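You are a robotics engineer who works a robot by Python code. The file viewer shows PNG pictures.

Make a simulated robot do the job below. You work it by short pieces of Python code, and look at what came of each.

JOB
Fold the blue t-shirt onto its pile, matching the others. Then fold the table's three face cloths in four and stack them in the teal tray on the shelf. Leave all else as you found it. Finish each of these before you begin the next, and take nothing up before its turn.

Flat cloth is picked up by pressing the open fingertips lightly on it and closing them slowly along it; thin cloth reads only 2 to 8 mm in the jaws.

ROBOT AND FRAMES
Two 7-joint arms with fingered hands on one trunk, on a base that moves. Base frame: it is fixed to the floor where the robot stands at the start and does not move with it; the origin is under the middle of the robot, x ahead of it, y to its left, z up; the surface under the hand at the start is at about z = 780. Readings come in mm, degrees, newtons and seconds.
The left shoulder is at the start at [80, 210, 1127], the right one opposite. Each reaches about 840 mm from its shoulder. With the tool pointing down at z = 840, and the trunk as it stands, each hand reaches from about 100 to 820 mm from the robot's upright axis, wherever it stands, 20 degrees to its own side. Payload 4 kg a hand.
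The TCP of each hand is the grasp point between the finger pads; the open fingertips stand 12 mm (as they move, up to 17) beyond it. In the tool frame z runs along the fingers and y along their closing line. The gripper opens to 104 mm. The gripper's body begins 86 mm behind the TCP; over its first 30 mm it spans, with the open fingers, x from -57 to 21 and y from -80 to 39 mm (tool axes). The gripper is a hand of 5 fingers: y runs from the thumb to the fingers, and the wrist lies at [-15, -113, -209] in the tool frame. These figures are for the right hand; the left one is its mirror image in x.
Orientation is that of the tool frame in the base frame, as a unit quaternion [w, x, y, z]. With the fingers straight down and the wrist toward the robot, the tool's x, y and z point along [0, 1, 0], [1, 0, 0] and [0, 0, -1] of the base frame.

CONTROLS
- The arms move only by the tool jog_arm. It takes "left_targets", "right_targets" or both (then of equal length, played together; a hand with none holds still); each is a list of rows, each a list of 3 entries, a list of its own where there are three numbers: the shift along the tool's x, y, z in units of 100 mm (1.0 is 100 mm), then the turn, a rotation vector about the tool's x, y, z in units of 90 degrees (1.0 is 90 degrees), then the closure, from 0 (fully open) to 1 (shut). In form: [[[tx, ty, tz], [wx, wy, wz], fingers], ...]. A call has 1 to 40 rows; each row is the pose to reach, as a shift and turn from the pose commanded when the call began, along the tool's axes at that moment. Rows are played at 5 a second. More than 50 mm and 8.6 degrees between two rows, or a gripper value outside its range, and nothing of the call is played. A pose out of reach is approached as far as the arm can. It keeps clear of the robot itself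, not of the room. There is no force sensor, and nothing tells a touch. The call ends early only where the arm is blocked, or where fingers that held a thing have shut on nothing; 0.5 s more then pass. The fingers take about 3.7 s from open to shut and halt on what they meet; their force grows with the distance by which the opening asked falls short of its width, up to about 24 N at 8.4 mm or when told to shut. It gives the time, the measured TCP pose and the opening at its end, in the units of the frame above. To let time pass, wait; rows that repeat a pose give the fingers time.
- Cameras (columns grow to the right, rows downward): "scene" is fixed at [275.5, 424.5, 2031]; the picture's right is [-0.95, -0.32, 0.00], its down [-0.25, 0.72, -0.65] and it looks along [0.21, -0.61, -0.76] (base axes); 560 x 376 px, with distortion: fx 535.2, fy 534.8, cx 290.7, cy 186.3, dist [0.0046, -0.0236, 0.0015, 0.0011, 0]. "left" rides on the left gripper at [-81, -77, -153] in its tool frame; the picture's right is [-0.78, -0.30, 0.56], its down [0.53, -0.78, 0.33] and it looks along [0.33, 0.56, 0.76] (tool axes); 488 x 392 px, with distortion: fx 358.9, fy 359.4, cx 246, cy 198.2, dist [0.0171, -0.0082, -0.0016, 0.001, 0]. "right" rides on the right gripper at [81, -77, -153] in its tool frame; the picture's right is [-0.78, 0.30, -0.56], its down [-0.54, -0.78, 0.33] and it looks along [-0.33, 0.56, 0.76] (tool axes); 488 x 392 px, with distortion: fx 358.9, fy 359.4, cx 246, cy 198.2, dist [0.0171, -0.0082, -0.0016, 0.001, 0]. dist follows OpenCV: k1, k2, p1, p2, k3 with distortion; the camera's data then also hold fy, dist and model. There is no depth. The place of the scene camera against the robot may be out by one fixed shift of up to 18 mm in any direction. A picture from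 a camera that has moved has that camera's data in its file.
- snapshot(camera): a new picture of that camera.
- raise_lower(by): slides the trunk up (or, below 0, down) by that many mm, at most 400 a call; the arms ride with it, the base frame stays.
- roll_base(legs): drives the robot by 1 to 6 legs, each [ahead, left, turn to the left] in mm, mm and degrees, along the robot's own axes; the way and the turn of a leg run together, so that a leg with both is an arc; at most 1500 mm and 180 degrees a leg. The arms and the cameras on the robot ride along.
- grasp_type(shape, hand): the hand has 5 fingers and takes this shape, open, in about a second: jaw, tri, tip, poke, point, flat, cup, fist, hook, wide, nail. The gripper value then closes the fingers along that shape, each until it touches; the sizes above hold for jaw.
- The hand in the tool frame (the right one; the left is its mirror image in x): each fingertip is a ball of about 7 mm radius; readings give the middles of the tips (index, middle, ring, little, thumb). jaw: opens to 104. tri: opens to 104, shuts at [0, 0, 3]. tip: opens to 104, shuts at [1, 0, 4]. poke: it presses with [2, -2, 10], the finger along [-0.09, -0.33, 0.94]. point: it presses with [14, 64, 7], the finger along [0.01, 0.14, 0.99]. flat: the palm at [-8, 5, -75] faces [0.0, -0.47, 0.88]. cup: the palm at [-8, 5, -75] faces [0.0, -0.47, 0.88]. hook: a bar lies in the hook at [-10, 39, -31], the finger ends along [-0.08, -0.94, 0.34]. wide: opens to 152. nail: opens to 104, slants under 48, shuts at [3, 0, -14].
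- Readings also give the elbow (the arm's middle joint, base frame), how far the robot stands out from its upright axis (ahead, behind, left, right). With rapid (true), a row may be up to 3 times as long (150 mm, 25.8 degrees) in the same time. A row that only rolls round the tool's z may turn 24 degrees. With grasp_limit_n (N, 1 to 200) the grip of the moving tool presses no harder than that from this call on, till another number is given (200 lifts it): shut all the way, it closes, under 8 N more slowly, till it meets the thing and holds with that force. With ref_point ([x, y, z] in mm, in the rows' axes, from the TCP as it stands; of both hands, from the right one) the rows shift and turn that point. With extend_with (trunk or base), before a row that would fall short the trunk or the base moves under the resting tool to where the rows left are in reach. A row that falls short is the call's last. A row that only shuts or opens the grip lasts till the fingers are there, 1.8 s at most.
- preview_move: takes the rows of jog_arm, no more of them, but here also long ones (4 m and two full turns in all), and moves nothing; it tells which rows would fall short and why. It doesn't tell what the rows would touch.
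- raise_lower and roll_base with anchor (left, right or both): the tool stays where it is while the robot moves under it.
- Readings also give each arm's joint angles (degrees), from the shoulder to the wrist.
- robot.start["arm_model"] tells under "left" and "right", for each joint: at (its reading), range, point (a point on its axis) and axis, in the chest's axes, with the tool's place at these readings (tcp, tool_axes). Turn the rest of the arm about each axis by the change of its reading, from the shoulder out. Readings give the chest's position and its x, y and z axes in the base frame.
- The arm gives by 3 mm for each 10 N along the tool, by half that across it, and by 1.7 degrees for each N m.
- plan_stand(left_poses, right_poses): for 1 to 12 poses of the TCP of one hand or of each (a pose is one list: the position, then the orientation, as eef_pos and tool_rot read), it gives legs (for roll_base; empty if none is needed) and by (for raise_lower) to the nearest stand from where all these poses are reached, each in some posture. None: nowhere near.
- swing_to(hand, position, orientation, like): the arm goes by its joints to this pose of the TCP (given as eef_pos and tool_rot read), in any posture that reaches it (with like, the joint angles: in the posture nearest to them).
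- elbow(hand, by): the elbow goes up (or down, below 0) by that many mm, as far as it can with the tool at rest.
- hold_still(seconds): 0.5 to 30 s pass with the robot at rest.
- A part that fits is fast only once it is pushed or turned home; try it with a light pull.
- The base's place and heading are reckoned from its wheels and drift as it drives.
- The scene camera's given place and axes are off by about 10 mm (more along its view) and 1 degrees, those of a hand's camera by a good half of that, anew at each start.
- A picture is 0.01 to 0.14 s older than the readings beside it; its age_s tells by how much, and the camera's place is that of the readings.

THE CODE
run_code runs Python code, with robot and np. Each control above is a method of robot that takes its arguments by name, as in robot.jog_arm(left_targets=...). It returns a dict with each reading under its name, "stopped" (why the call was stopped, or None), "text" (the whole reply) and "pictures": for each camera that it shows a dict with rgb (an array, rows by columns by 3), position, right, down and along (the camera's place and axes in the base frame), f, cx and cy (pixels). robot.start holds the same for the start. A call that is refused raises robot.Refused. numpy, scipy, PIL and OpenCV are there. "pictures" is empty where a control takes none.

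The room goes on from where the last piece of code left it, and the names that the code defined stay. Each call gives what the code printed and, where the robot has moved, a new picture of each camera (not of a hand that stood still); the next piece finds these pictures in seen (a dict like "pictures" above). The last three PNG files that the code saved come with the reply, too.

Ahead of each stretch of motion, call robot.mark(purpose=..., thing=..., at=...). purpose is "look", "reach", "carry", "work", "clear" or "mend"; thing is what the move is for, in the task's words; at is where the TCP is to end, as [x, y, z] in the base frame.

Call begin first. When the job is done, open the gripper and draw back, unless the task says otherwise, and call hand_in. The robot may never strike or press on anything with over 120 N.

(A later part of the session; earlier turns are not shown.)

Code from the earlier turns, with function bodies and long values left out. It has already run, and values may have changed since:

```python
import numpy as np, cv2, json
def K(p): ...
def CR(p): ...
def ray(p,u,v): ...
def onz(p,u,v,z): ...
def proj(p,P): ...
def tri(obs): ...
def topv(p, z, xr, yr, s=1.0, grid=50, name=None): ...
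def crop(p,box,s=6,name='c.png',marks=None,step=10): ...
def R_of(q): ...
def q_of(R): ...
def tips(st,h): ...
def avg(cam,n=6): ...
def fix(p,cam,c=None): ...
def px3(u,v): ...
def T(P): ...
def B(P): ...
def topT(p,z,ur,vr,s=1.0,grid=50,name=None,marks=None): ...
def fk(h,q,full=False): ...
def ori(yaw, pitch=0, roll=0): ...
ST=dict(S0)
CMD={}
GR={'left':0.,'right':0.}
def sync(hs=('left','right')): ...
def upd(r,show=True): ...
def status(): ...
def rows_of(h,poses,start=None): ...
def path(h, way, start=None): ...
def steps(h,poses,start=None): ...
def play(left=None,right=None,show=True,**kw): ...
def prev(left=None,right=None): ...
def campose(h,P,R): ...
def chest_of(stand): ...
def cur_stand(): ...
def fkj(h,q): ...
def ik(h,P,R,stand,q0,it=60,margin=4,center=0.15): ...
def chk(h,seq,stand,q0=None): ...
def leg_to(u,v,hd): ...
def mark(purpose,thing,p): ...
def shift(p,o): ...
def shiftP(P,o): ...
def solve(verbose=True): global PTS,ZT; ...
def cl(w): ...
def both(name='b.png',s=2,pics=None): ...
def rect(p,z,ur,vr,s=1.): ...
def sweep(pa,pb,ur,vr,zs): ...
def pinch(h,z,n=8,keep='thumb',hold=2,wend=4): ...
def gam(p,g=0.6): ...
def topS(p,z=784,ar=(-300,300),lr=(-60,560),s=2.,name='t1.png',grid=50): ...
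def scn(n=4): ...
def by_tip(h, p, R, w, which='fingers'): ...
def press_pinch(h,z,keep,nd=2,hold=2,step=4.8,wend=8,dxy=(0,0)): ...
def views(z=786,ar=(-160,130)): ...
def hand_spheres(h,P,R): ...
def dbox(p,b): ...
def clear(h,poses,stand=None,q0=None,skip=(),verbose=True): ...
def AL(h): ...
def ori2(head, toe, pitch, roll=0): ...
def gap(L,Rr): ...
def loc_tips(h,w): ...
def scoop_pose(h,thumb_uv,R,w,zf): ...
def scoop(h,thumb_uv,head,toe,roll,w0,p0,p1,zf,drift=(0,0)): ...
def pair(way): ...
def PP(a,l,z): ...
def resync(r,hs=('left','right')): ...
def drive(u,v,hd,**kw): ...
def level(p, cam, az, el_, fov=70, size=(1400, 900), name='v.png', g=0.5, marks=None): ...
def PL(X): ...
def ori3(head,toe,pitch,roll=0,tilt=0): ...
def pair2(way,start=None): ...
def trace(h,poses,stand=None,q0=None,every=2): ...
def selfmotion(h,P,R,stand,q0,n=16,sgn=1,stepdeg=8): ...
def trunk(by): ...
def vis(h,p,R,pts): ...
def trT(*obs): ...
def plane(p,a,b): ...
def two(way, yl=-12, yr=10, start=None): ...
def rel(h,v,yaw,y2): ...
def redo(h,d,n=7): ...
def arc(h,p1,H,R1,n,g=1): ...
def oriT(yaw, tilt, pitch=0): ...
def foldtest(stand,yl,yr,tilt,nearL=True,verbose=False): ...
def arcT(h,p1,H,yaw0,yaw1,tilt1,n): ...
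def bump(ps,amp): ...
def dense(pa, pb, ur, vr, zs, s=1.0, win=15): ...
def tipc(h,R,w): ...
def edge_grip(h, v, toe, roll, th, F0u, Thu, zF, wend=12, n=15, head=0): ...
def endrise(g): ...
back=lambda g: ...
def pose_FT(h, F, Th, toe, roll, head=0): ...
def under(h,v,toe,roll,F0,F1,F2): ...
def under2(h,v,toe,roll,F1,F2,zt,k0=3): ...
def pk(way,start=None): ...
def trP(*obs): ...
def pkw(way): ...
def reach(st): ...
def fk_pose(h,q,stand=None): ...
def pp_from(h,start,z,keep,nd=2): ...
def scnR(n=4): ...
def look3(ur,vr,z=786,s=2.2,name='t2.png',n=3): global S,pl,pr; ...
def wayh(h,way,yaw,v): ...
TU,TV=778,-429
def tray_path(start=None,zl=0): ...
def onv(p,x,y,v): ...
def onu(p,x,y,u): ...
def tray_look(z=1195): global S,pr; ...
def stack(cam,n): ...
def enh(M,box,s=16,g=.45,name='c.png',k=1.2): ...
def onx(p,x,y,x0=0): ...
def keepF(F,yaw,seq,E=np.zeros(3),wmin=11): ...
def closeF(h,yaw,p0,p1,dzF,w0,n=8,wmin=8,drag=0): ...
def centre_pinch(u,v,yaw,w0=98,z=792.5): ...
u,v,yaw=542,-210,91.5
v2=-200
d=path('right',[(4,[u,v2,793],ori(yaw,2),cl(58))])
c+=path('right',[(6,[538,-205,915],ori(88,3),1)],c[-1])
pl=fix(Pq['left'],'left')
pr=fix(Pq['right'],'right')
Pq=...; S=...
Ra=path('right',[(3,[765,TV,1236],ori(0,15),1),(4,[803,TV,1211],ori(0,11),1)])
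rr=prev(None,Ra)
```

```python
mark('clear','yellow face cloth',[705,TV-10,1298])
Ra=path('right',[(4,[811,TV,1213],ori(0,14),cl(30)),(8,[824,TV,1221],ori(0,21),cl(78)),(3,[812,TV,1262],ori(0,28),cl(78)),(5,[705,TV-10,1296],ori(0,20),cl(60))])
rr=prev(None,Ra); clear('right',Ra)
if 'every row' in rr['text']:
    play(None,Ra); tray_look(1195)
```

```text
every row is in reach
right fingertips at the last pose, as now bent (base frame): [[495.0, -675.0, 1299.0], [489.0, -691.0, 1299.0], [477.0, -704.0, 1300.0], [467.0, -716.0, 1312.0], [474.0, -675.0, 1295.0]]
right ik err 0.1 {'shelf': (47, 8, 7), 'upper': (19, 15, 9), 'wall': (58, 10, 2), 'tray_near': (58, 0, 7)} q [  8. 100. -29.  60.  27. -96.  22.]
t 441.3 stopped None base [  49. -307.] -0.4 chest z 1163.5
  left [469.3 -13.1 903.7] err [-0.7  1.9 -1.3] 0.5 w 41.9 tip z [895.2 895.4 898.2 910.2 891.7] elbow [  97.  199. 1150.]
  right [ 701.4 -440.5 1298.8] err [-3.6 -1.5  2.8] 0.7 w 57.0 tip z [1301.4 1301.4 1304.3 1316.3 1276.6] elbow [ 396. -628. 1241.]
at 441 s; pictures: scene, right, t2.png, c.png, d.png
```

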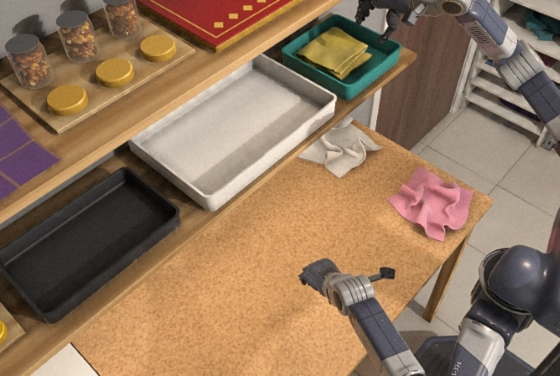

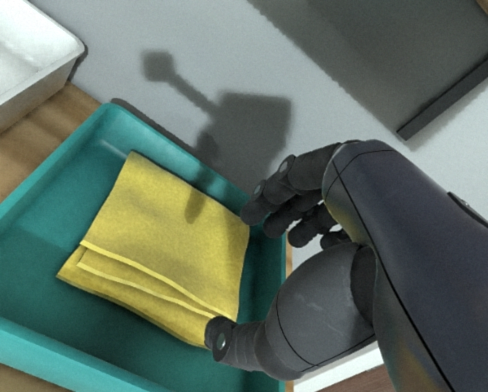

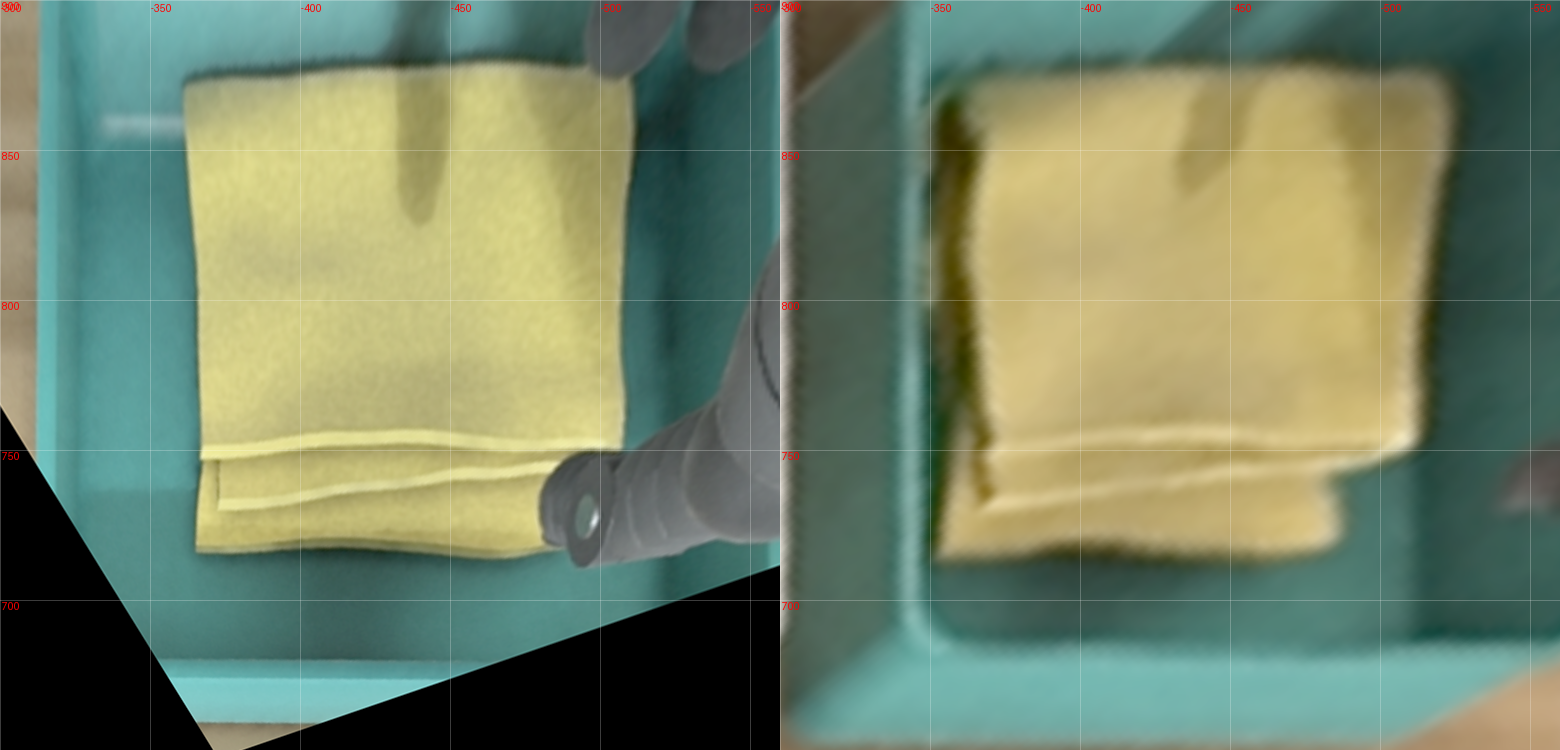

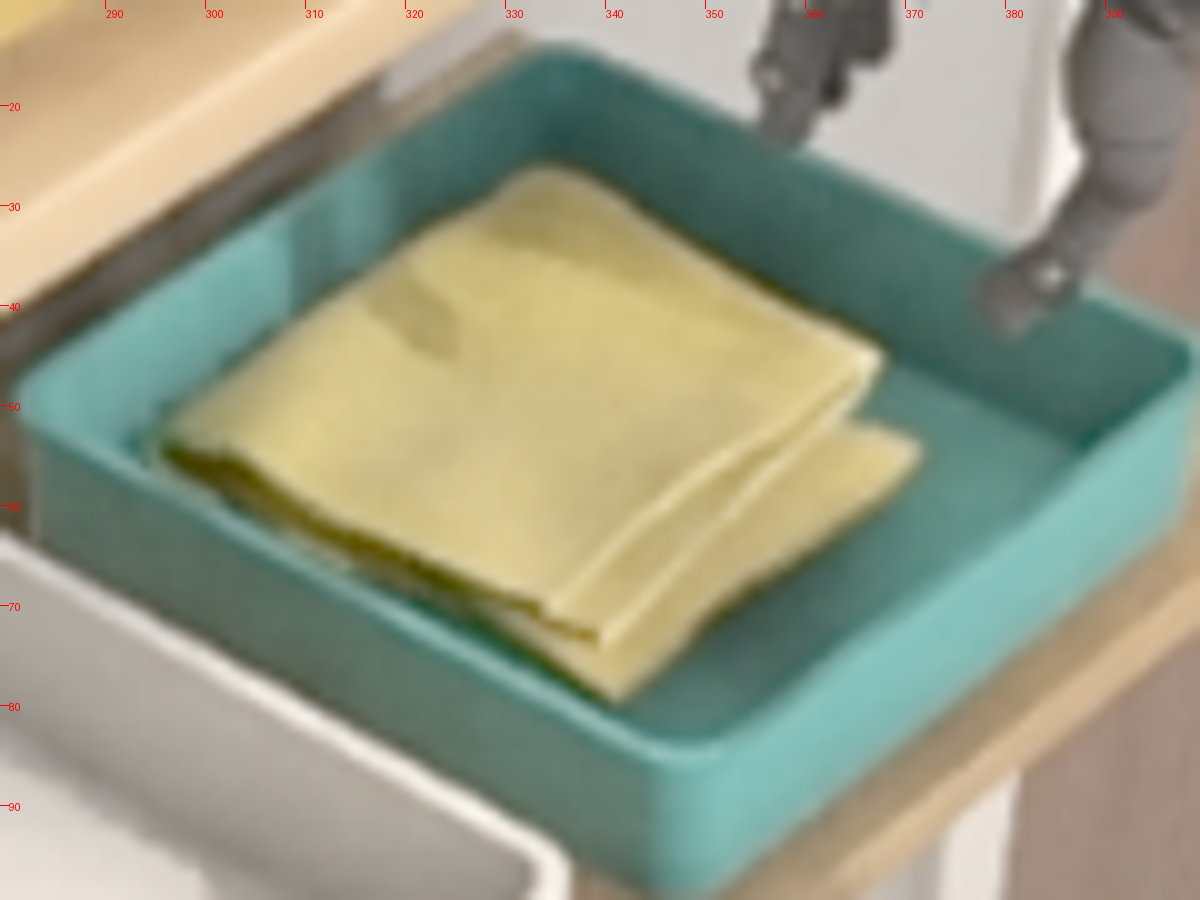

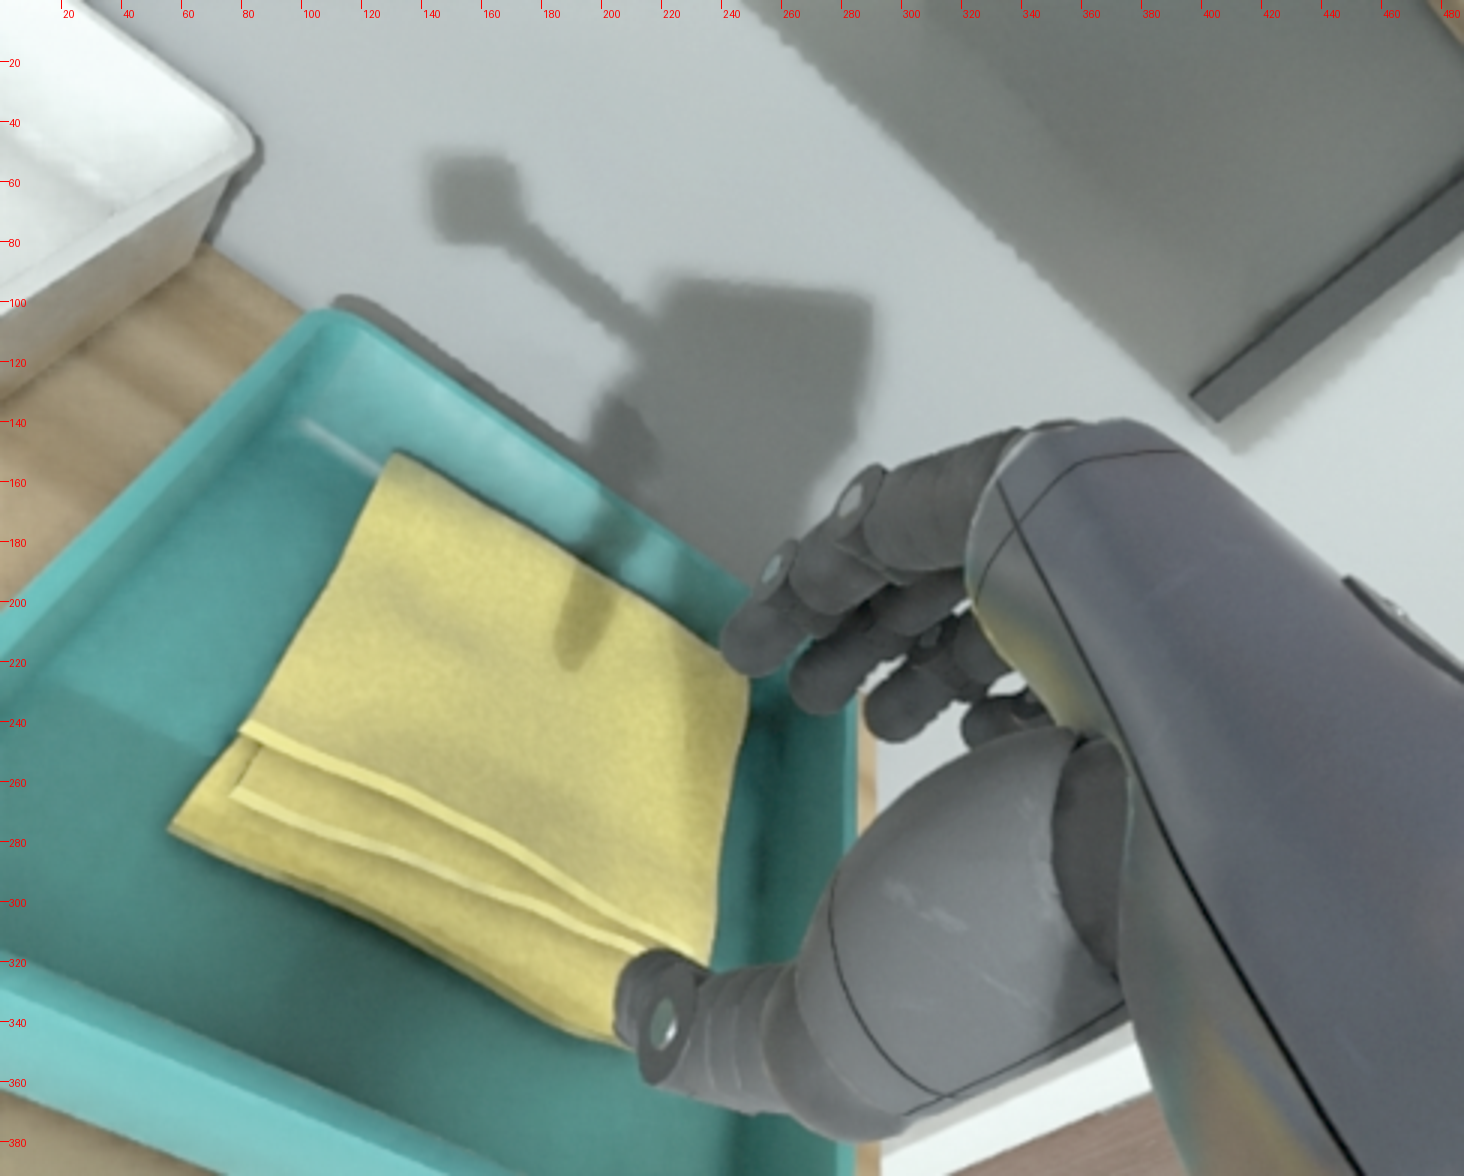

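```python
print('top outer',trT((S,334.5,70),(pr,80,242)),'top inner',trT((S,339.5,74),(pr,77,264)),'lower',trT((S,341,79.5),(pr,56,276)))
print('top spine end',trT((S,367.5,45),(pr,237,322)),'fold left',trT((S,296,53),(pr,131,151)),'fold right',trT((S,334,26),(pr,249,225)))
print('lower spine end',T(onz(S,371.5,54.5,1186)).round())
print('tray rim',[T(onz(S,x,y,1220)).round() for x,y in ((281,49),(334,14),(399,46),(348,86))])
topT(S,785,(320,640),(-660,-340),s=3.4,name='top.png')
```

```text
top outer (array([ 746.2, -366.6, 1199.2]), array([1., 1.])) top inner (array([ 735.4, -373.2, 1189.4]), array([0.2, 0.2])) lower (array([ 724.4, -366. , 1182.3]), array([0., 0.]))
top spine end (array([ 749. , -506.6, 1198.4]), array([0.5, 0.5])) fold left (array([ 871.7, -361.7, 1194. ]), array([0., 0.])) fold right (array([ 859.1, -501.7, 1209. ]), array([1.7, 1.7]))
lower spine end [ 726. -495. 1186.]
tray rim [array([ 888., -323., 1220.]), array([ 887., -535., 1220.]), array([ 670., -530., 1220.]), array([ 669., -320., 1220.])]
at 441 s; pictures: top.png
```

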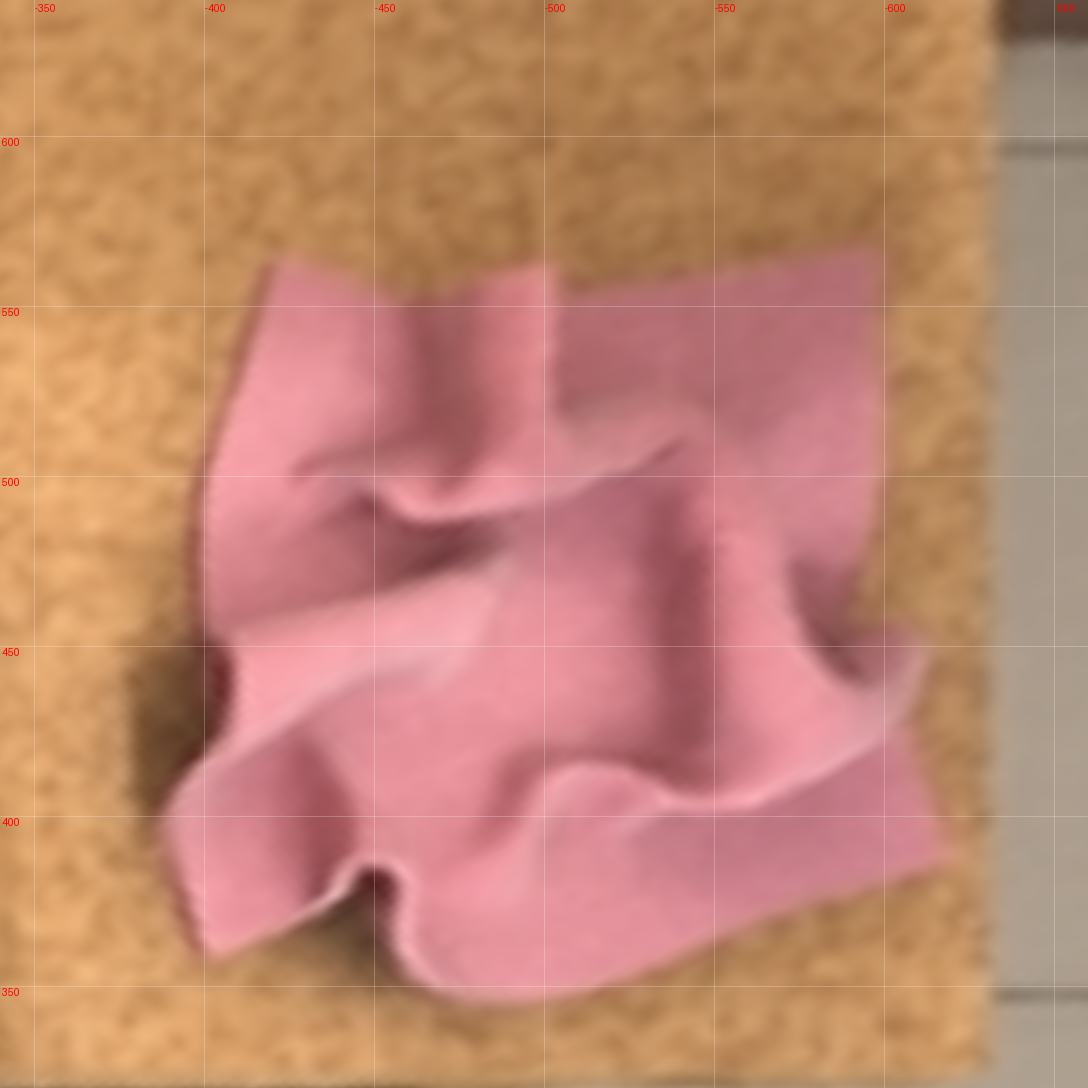

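```python
for yl,yr in ((-2,30),(0,26),(-8,24),(10,14),(22,14)):
    print(yl,yr,gap([(B([383,-413,795]),ori(yl,2),1)],[(B([392,-590,795]),ori(yr,2),1)]))
HL=([368,-400,880],ori(-6,2)); HR=([372,-597,880],ori(28,2))
Ra=path('right',[(4,[580,-455,1285],ori(3,22),cl(50)),(7,[450,-560,1080],ori(18,12),cl(40)),(6,HR[0],HR[1],cl(34))])
La=path('left',[(3,T(CMD['left'][0]),CMD['left'][1],GR['left']),(14,HL[0],HL[1],cl(38))])
rr=prev(La,Ra); print(gap(La,Ra),steps('right',Ra),steps('left',La)); qL=clear('left',La); qR=clear('right',Ra)
chk('left',[([383,-413,793],ori(0,2)),([383,-413,793],ori(22,2))],cur_stand(),qL); chk('right',[([392,-590,793],ori(28,2))],cur_stand(),qR)
print(vis('left',*HL,np.array([[359,-404,785],[400,-387,785]])),vis('right',*HR,np.array([[386,-619,785],[425,-603,785]])),ST['stands out'])
```

```text
-2 30 (11, 0, 10, 10)
0 26 (0, 0, 10, 10)
-8 24 (5, 0, 10, 10)
10 14 (-25, 0, 10, 10)
22 14 (-5, 0, 10, 10)
every row is in reach
left fingertips at the last pose, as now bent (base frame): [[212.0, -529.0, 876.0], [220.0, -514.0, 876.0], [228.0, -499.0, 880.0], [237.0, -487.0, 892.0], [164.0, -497.0, 875.0]]
right fingertips at the last pose, as now bent (base frame): [[151.0, -684.0, 876.0], [154.0, -700.0, 876.0], [156.0, -717.0, 880.0], [158.0, -732.0, 892.0], [81.0, -696.0, 874.0]]
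(32, 16, 10, 10) (np.float64(47.5), np.float64(2.6)) (np.float64(42.5), np.float64(1.3))
left ik err 0.1 {} q [ -13.   91. -108.  110.   50.  -93.  122.]
right ik err 2.8 {'upper': (41, 0, 6)} q [  85.    6.  -42.  129.   45. -111.  -46.]
left [ 383 -413  793] err 0.1 q [ -15.   75. -113.   97.   38.  -91.  124.] elbow [ 416. -158. 1094.] wrist [ 262. -398.  998.]
left [ 383 -413  793] err 0.1 q [ -23.   76. -110.   87.   51. -100.  140.] elbow [ 405. -197. 1098.] wrist [ 266. -444.  998.]
right [ 392 -590  793] err 0.1 q [ 75.  -7. -32. 118.  33. -97. -64.] elbow [ 103. -466.  869.] wrist [ 293. -660.  998.]
([[334, 294], [291, 260]], array([ 272., -472., 1034.])) ([[201, 311], [223, 265]], array([ 262., -562., 1035.])) [710.0, 270.0, 570.0, 390.0]
at 441 s; pictures: scene
```

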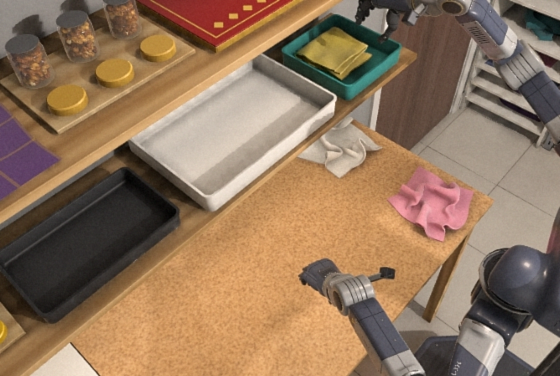

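```python
mark('reach','pink face cloth',[392,-590,792])
play(La,Ra); look3((320,560),(-660,-340),z=785,s=2.8); print(ST['right_joint angles'],ST['left_joint angles'])
```

```text
t 445.9 stopped None base [  49. -307.] -0.4 chest z 1163.2
  left [ 370.5 -398.3  879.3] err [ 2.5  1.7 -0.7] 0.3 w 37.2 tip z [868.9 869.4 873.6 885.5 867.5] elbow [ 381. -114.  998.]
  right [ 371.9 -596.   878.5] err [-0.1  1.  -1.5] 0.5 w 34.9 tip z [869.1 868.8 872.5 884.5 867.1] elbow [  99. -549.  865.]
[105.8, 8.7, -63.6, 129.3, 47.7, -108.4, -43.9] [-7.6, 56.9, -85.5, 110.9, 19.0, -112.7, 93.9]
at 446 s; pictures: scene, right, left, t2.png, b.png
```

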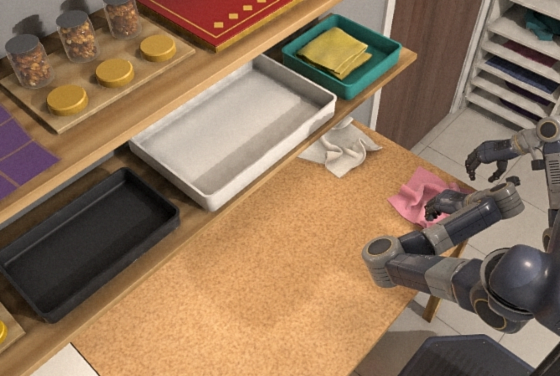

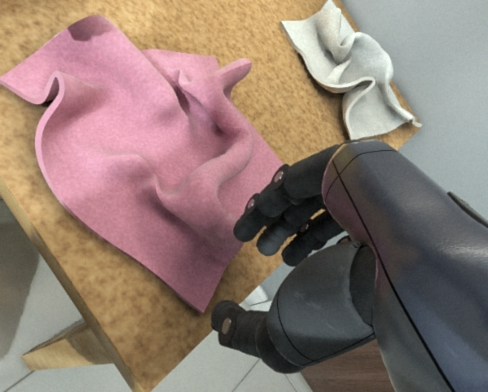

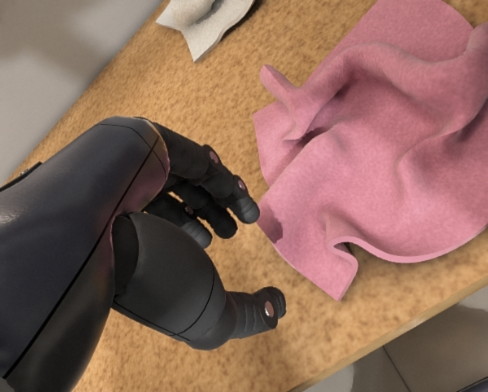

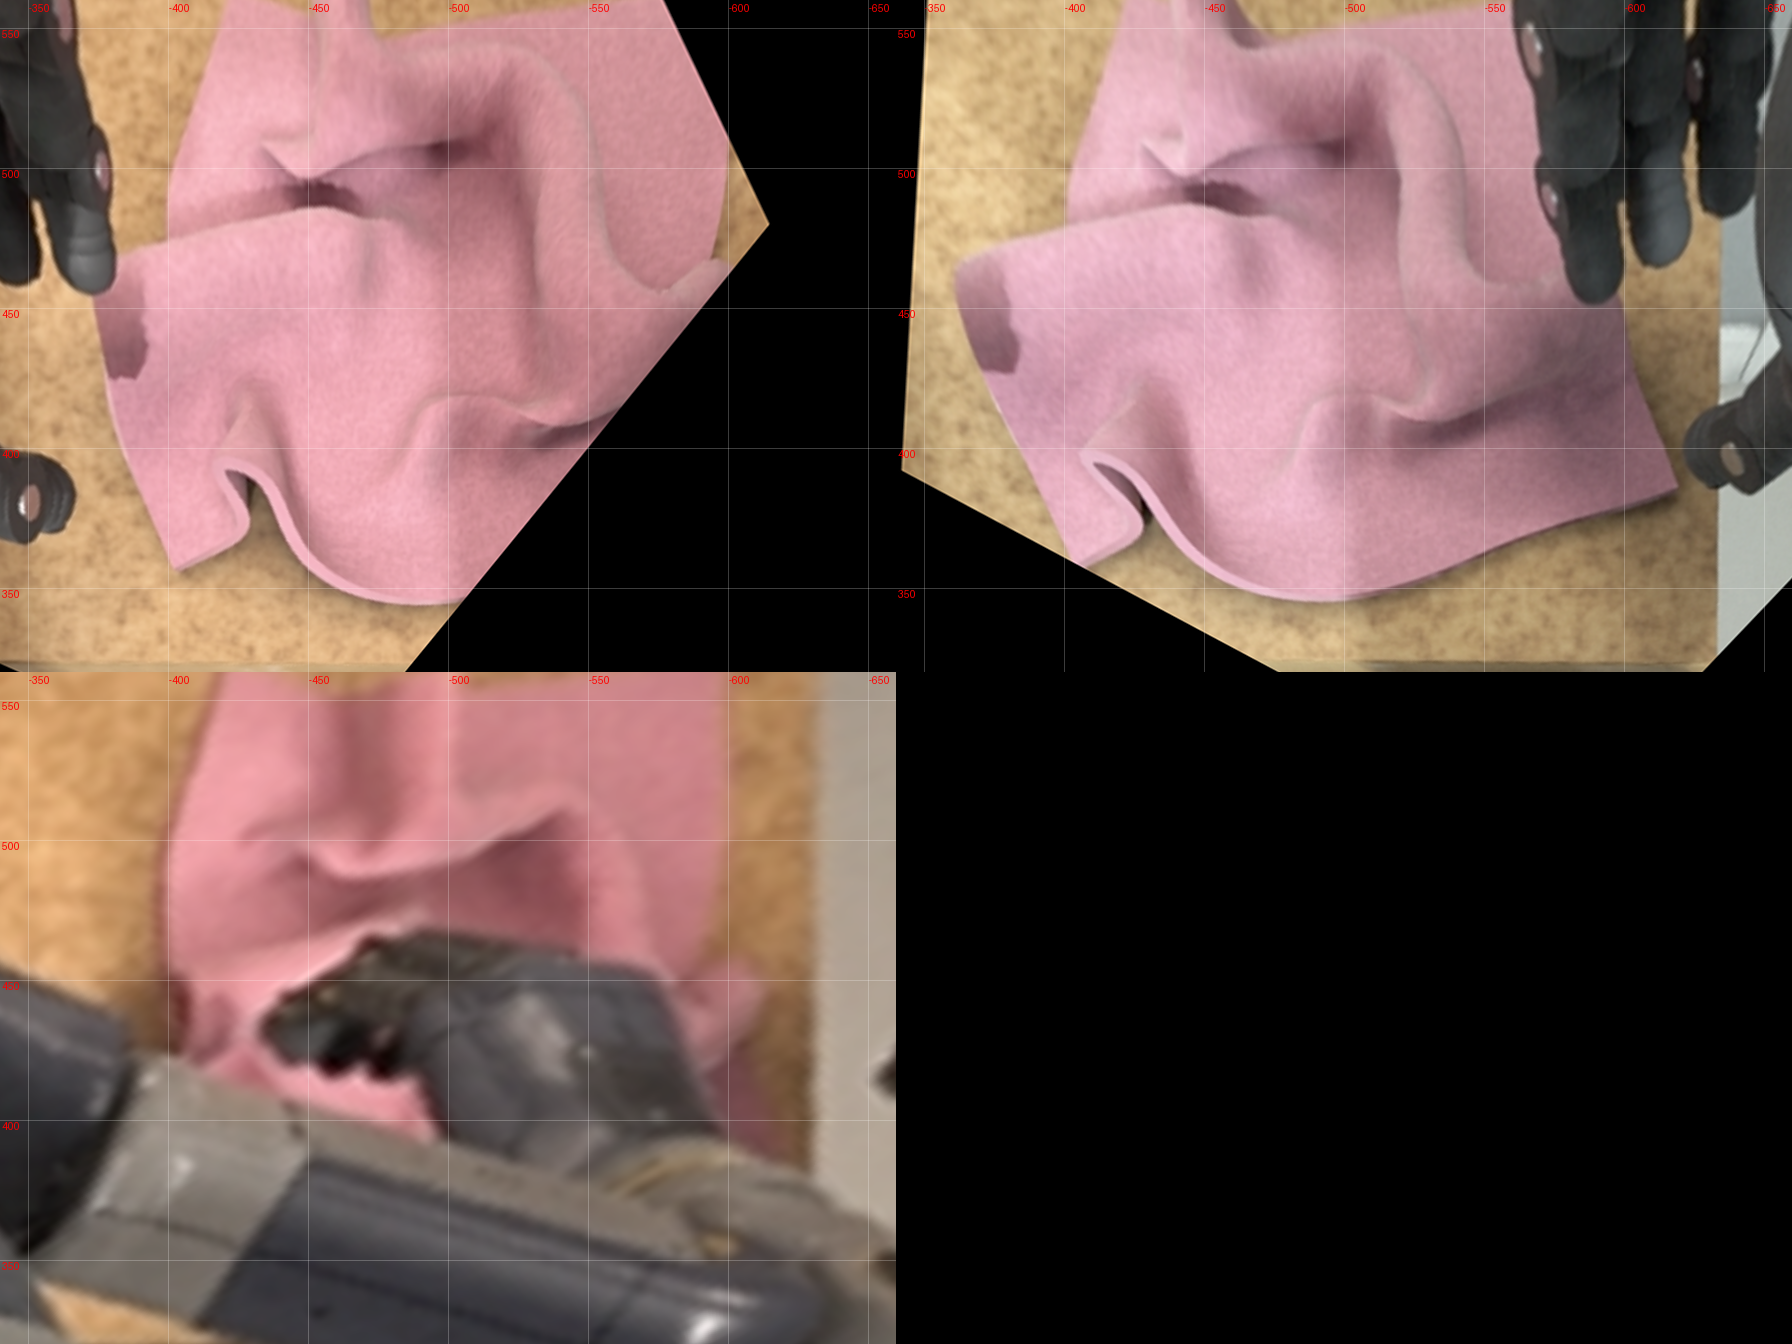

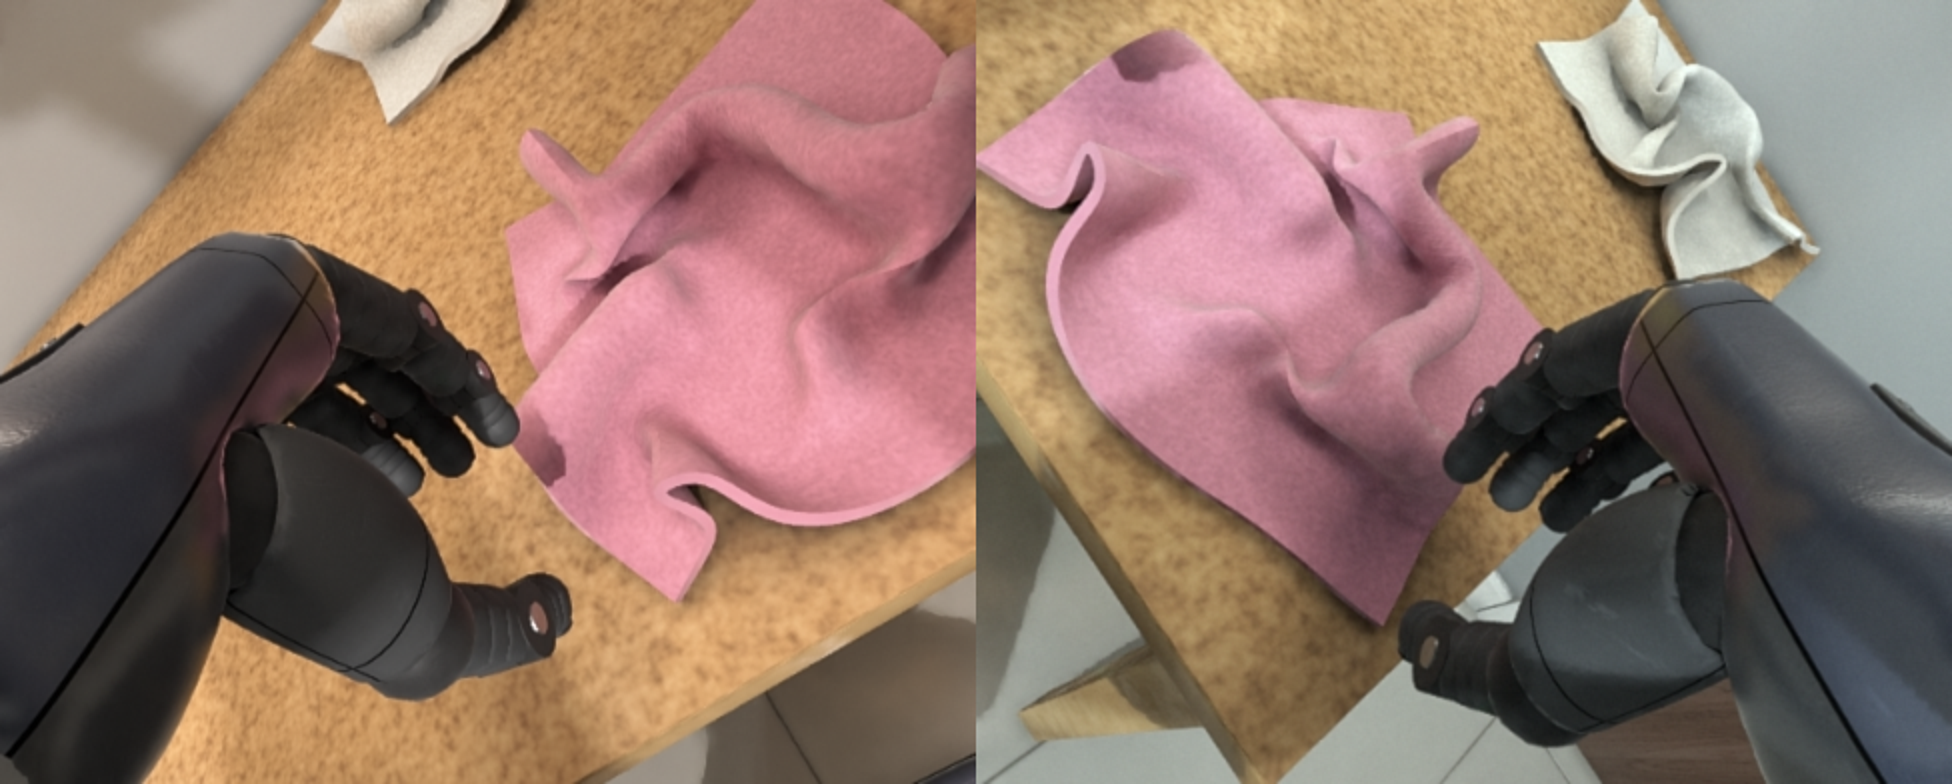

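```python
zb,best=dense(pl,pr,(340,480),(-600,-370),np.arange(780,830,1.),s=1.5,win=13)
print('   ',list(range(-385,-590,-10)))
for u in range(455,355,-10):
    print(u,' '.join(f"{int(zb[int((480-u)*1.5),int((-370-v)*1.5)])-780:3d}" if best[int((480-u)*1.5),int((-370-v)*1.5)]>.45 else '  .' for v in range(-385,-590,-10)))
print('pleat crest',trT((pl,337,241),(pr,57,73)),'corner',trT((pl,339,300),(pr,0,79)))
print([T(onz(pr,x,y,785)).round().tolist() for x,y in ((203,312),(218,268),(165,215),(230,245))])
```

```text
[-385, -395, -405, -415, -425, -435, -445, -455, -465, -475, -485, -495, -505, -515, -525, -535, -545, -555, -565, -575, -585]
455   6  20  31  32  32  30  32  33  32  31   5   4   4   5  33  42  38   8   .   .   .
445  48  41  35  35  36  34  30  26  44   6   3   4   4   4  34  44  41   .   .  15   .
435  47   .  34  32  11   5   6   4   8   5   4   3   4   5  34  47  45   6  32   .   .
425  32  32  27   4   3   3   2   2   3   3   3   4   3   5   9  48  49  49   .   .   .
415  13  24  27   3   .   9   1   2   3   3   9  13   7  11  14  46   9  49   .   .   .
405   9  30   .  33   1  19   2   1   3   3  14  16  13  20  23  39   3  28   .   .   .
395   1   5   .  26   .  39   2   2   2   6  13  13   6  47  28  30   .   .   .   .   .
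385   0   1   2   .  32  30   3   3   3   .  12   7   4   4   5   .   .   .   .   .   .
375  36   0   .   4  17  26  26   3   6   4   7   6   5   5  17   .   .   .   .   .   .
365   .   .   4   5   5  10  18  13  23   5   6   6   5   .   .   .   .   .   .   .   .
pleat crest (array([ 375.4, -432. ,  823.9]), array([0.5, 0.5])) corner (array([ 358.5, -402.9,  782.9]), array([1.2, 1.2]))
[[387.0, -619.0, 785.0], [419.0, -601.0, 785.0], [406.0, -542.0, 785.0], [442.0, -592.0, 785.0]]
at 446 s; pictures: none, as the robot has not moved
```

```python
pL=np.array([376,-408.]); pR=np.array([395,-590.])
for yl,yr in ((0,26),(2,28),(4,30),(0,28)):
    print(yl,yr,gap([(B([*pL,795]),ori(yl,2),1)],[(B([*pR,795]),ori(yr,2),1)]))
RL=ori(1,2); RR=ori(28,2)
La=path('left',[(4,[*pL,822],RL,cl(38)),(3,[*pL,799],RL,cl(38))]); Ra=path('right',[(4,[*pR,822],RR,cl(35)),(3,[*pR,799],RR,cl(35))])
Lp=pp_from('left',La[-1],791.3,'mid'); Rp=pp_from('right',Ra[-1],792,'mid')
rr=prev(La+Lp,Ra+Rp); print(gap(La+Lp,Ra+Rp))
if 'every row' in rr['text'] and gap(La+Lp,Ra+Rp)[0]>=5:
    play(La+Lp,Ra+Rp); Pq=both('b.png',2)
```

```text
0 26 (2, 0, 10, 10)
2 28 (4, 0, 10, 10)
4 30 (6, 0, 10, 10)
0 28 (6, 0, 10, 10)
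every row is in reach
left fingertips at the last pose, as now bent (base frame): [[216.0, -536.0, 788.0], [222.0, -520.0, 788.0], [229.0, -505.0, 792.0], [235.0, -491.0, 804.0], [169.0, -511.0, 787.0]]
right fingertips at the last pose, as now bent (base frame): [[164.0, -687.0, 788.0], [165.0, -704.0, 788.0], [168.0, -720.0, 792.0], [171.0, -735.0, 804.0], [116.0, -698.0, 787.0]]
(5, 3, 10, 10)
t 450.7 stopped None base [  49. -307.] -0.4 chest z 1163.2
  left [ 379.6 -407.   793.2] err [3.6 1.  1.9] 0.8 w 9.6 tip z [782.2 784.4 786.5 798.6 785.9] elbow [ 355. -112.  965.]
  right [ 396.4 -587.7  793.6] err [1.4 2.3 1.6] 0.9 w 11.2 tip z [783.1 783.1 787.3 799.3 787.7] elbow [ 111. -456.  870.]
at 451 s; pictures: scene, right, left, b.png
```

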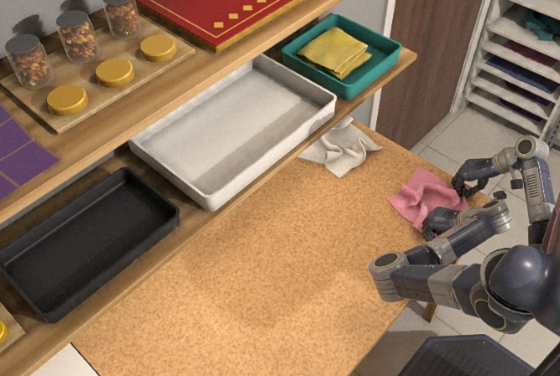

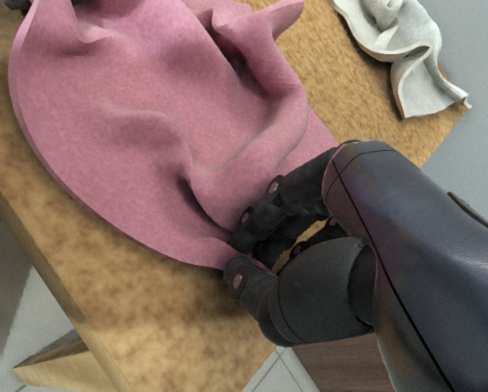

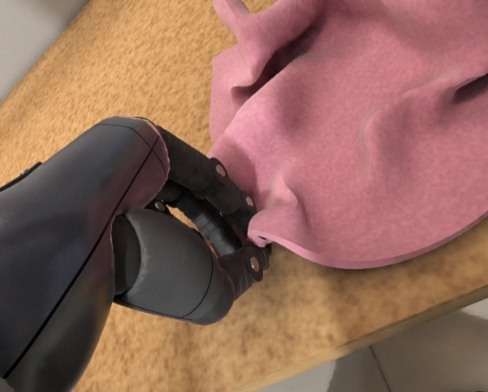

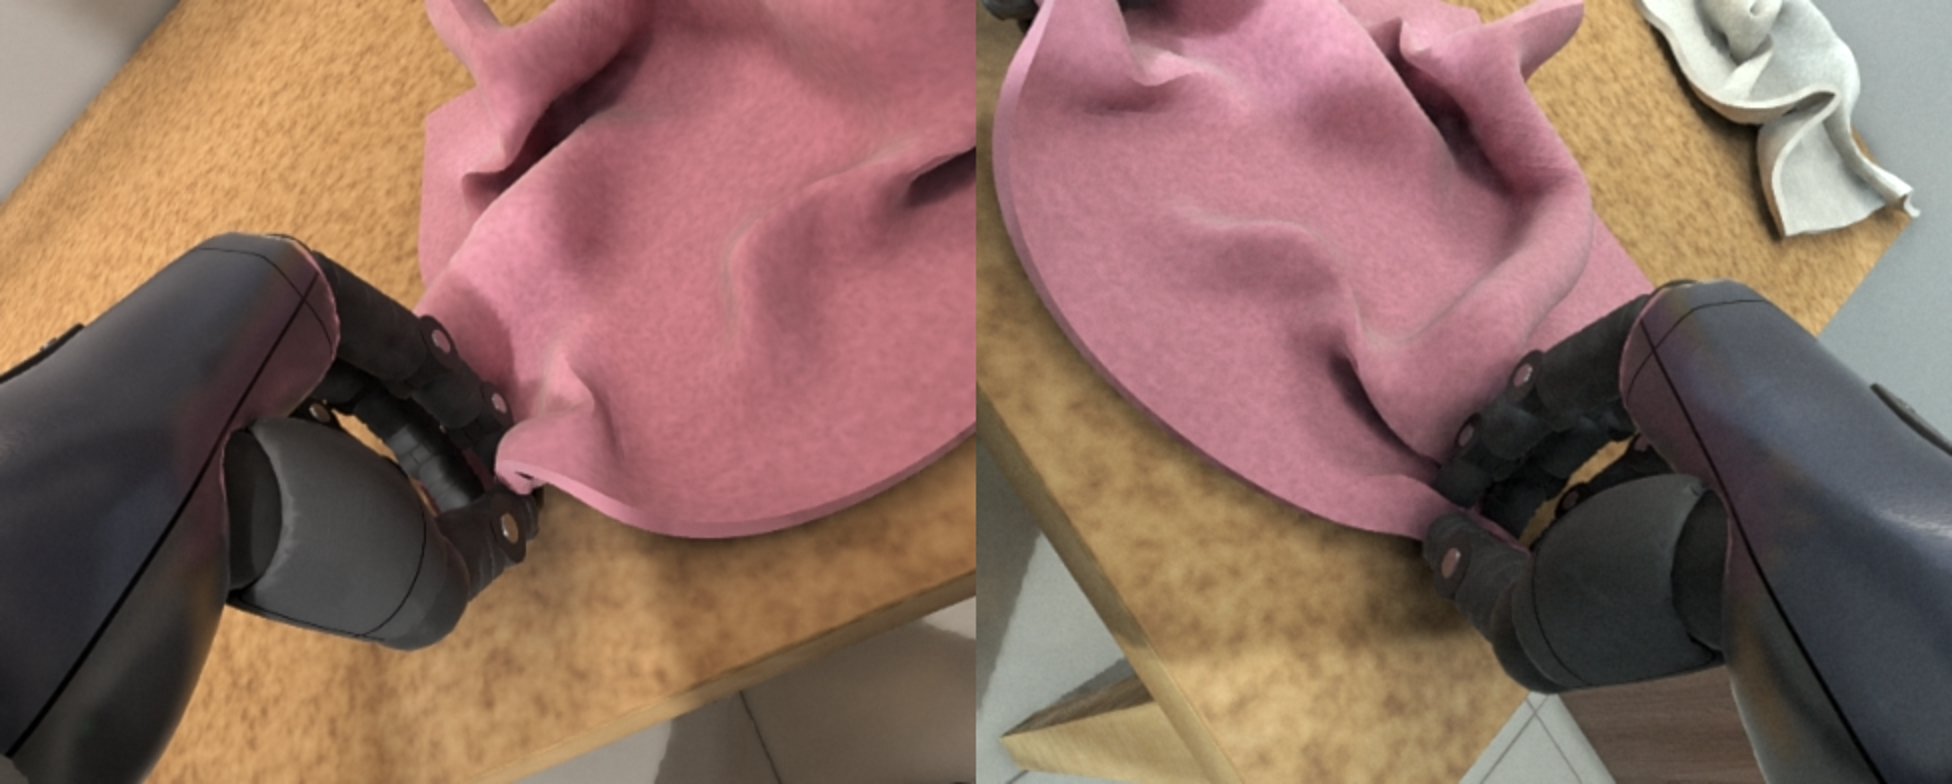

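```python
mark('work','pink face cloth',[490,-322,1075])
L=path('left',[(4,[400,-360,860],ori(-6,4),1),(6,[450,-220,1000],ori(-14,10),1),(6,[490,-92,1078],ori(-16,4),1)])
Rr=path('right',[(4,[412,-572,860],ori(22,4),1),(6,[452,-447,1000],ori(15,10),1),(6,[490,-322,1076],ori(12,4),1)])
rr=prev(L,Rr); print(gap(L,Rr)); clear('left',L); clear('right',Rr)
print([round(float(np.linalg.norm(a[0]-b[0]))) for a,b in zip(L,Rr)])
if 'every row' in rr['text']:
    play(L,Rr); Pq=both('b.png',2); S=scnR(3); crop(S,(270,140,450,300),5,'c.png'); print(ST['right_joint angles'],ST['left_joint angles'])
```

```text
every row is in reach
left fingertips at the last pose, as now bent (base frame): [[424.0, -283.0, 1074.0], [434.0, -268.0, 1075.0], [440.0, -253.0, 1077.0], [452.0, -241.0, 1089.0], [414.0, -269.0, 1077.0]]
right fingertips at the last pose, as now bent (base frame): [[342.0, -480.0, 1074.0], [341.0, -498.0, 1074.0], [331.0, -512.0, 1078.0], [329.0, -528.0, 1090.0], [326.0, -480.0, 1078.0]]
(8, 0, 10, 10)
left ik err 0.2 {'table': (30, 0, 0)} q [ 70.  92. -62. 118.  82. -80.  34.]
right ik err 0.3 {'table': (30, 0, 0)} q [ 24. 103. -73. 110.  69. -90.  73.]
[186, 193, 203, 212, 219, 223, 225, 226, 226, 227, 228, 229, 230, 230, 230, 230]
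t 454.4 stopped None base [  49. -307.] -0.4 chest z 1162.2
  left [ 489.7  -88.2 1077.1] err [-0.3  3.8 -0.9] 0.4 w 3.3 tip z [1065.3 1067.7 1070.4 1082.7 1069.2] elbow [ 256.  162. 1084.]
  right [ 487.7 -318.5 1079.1] err [-2.3  3.5  3.1] 1.0 w 9.2 tip z [1069.2 1068.1 1072.6 1084.6 1071.9] elbow [ 407. -624. 1136.]
[16.7, 86.9, -60.0, 111.6, 54.8, -106.8, 65.8] [61.5, 77.3, -50.0, 118.9, 72.7, -96.3, 29.6]
at 455 s; pictures: scene, right, left, b.png, c.png
```

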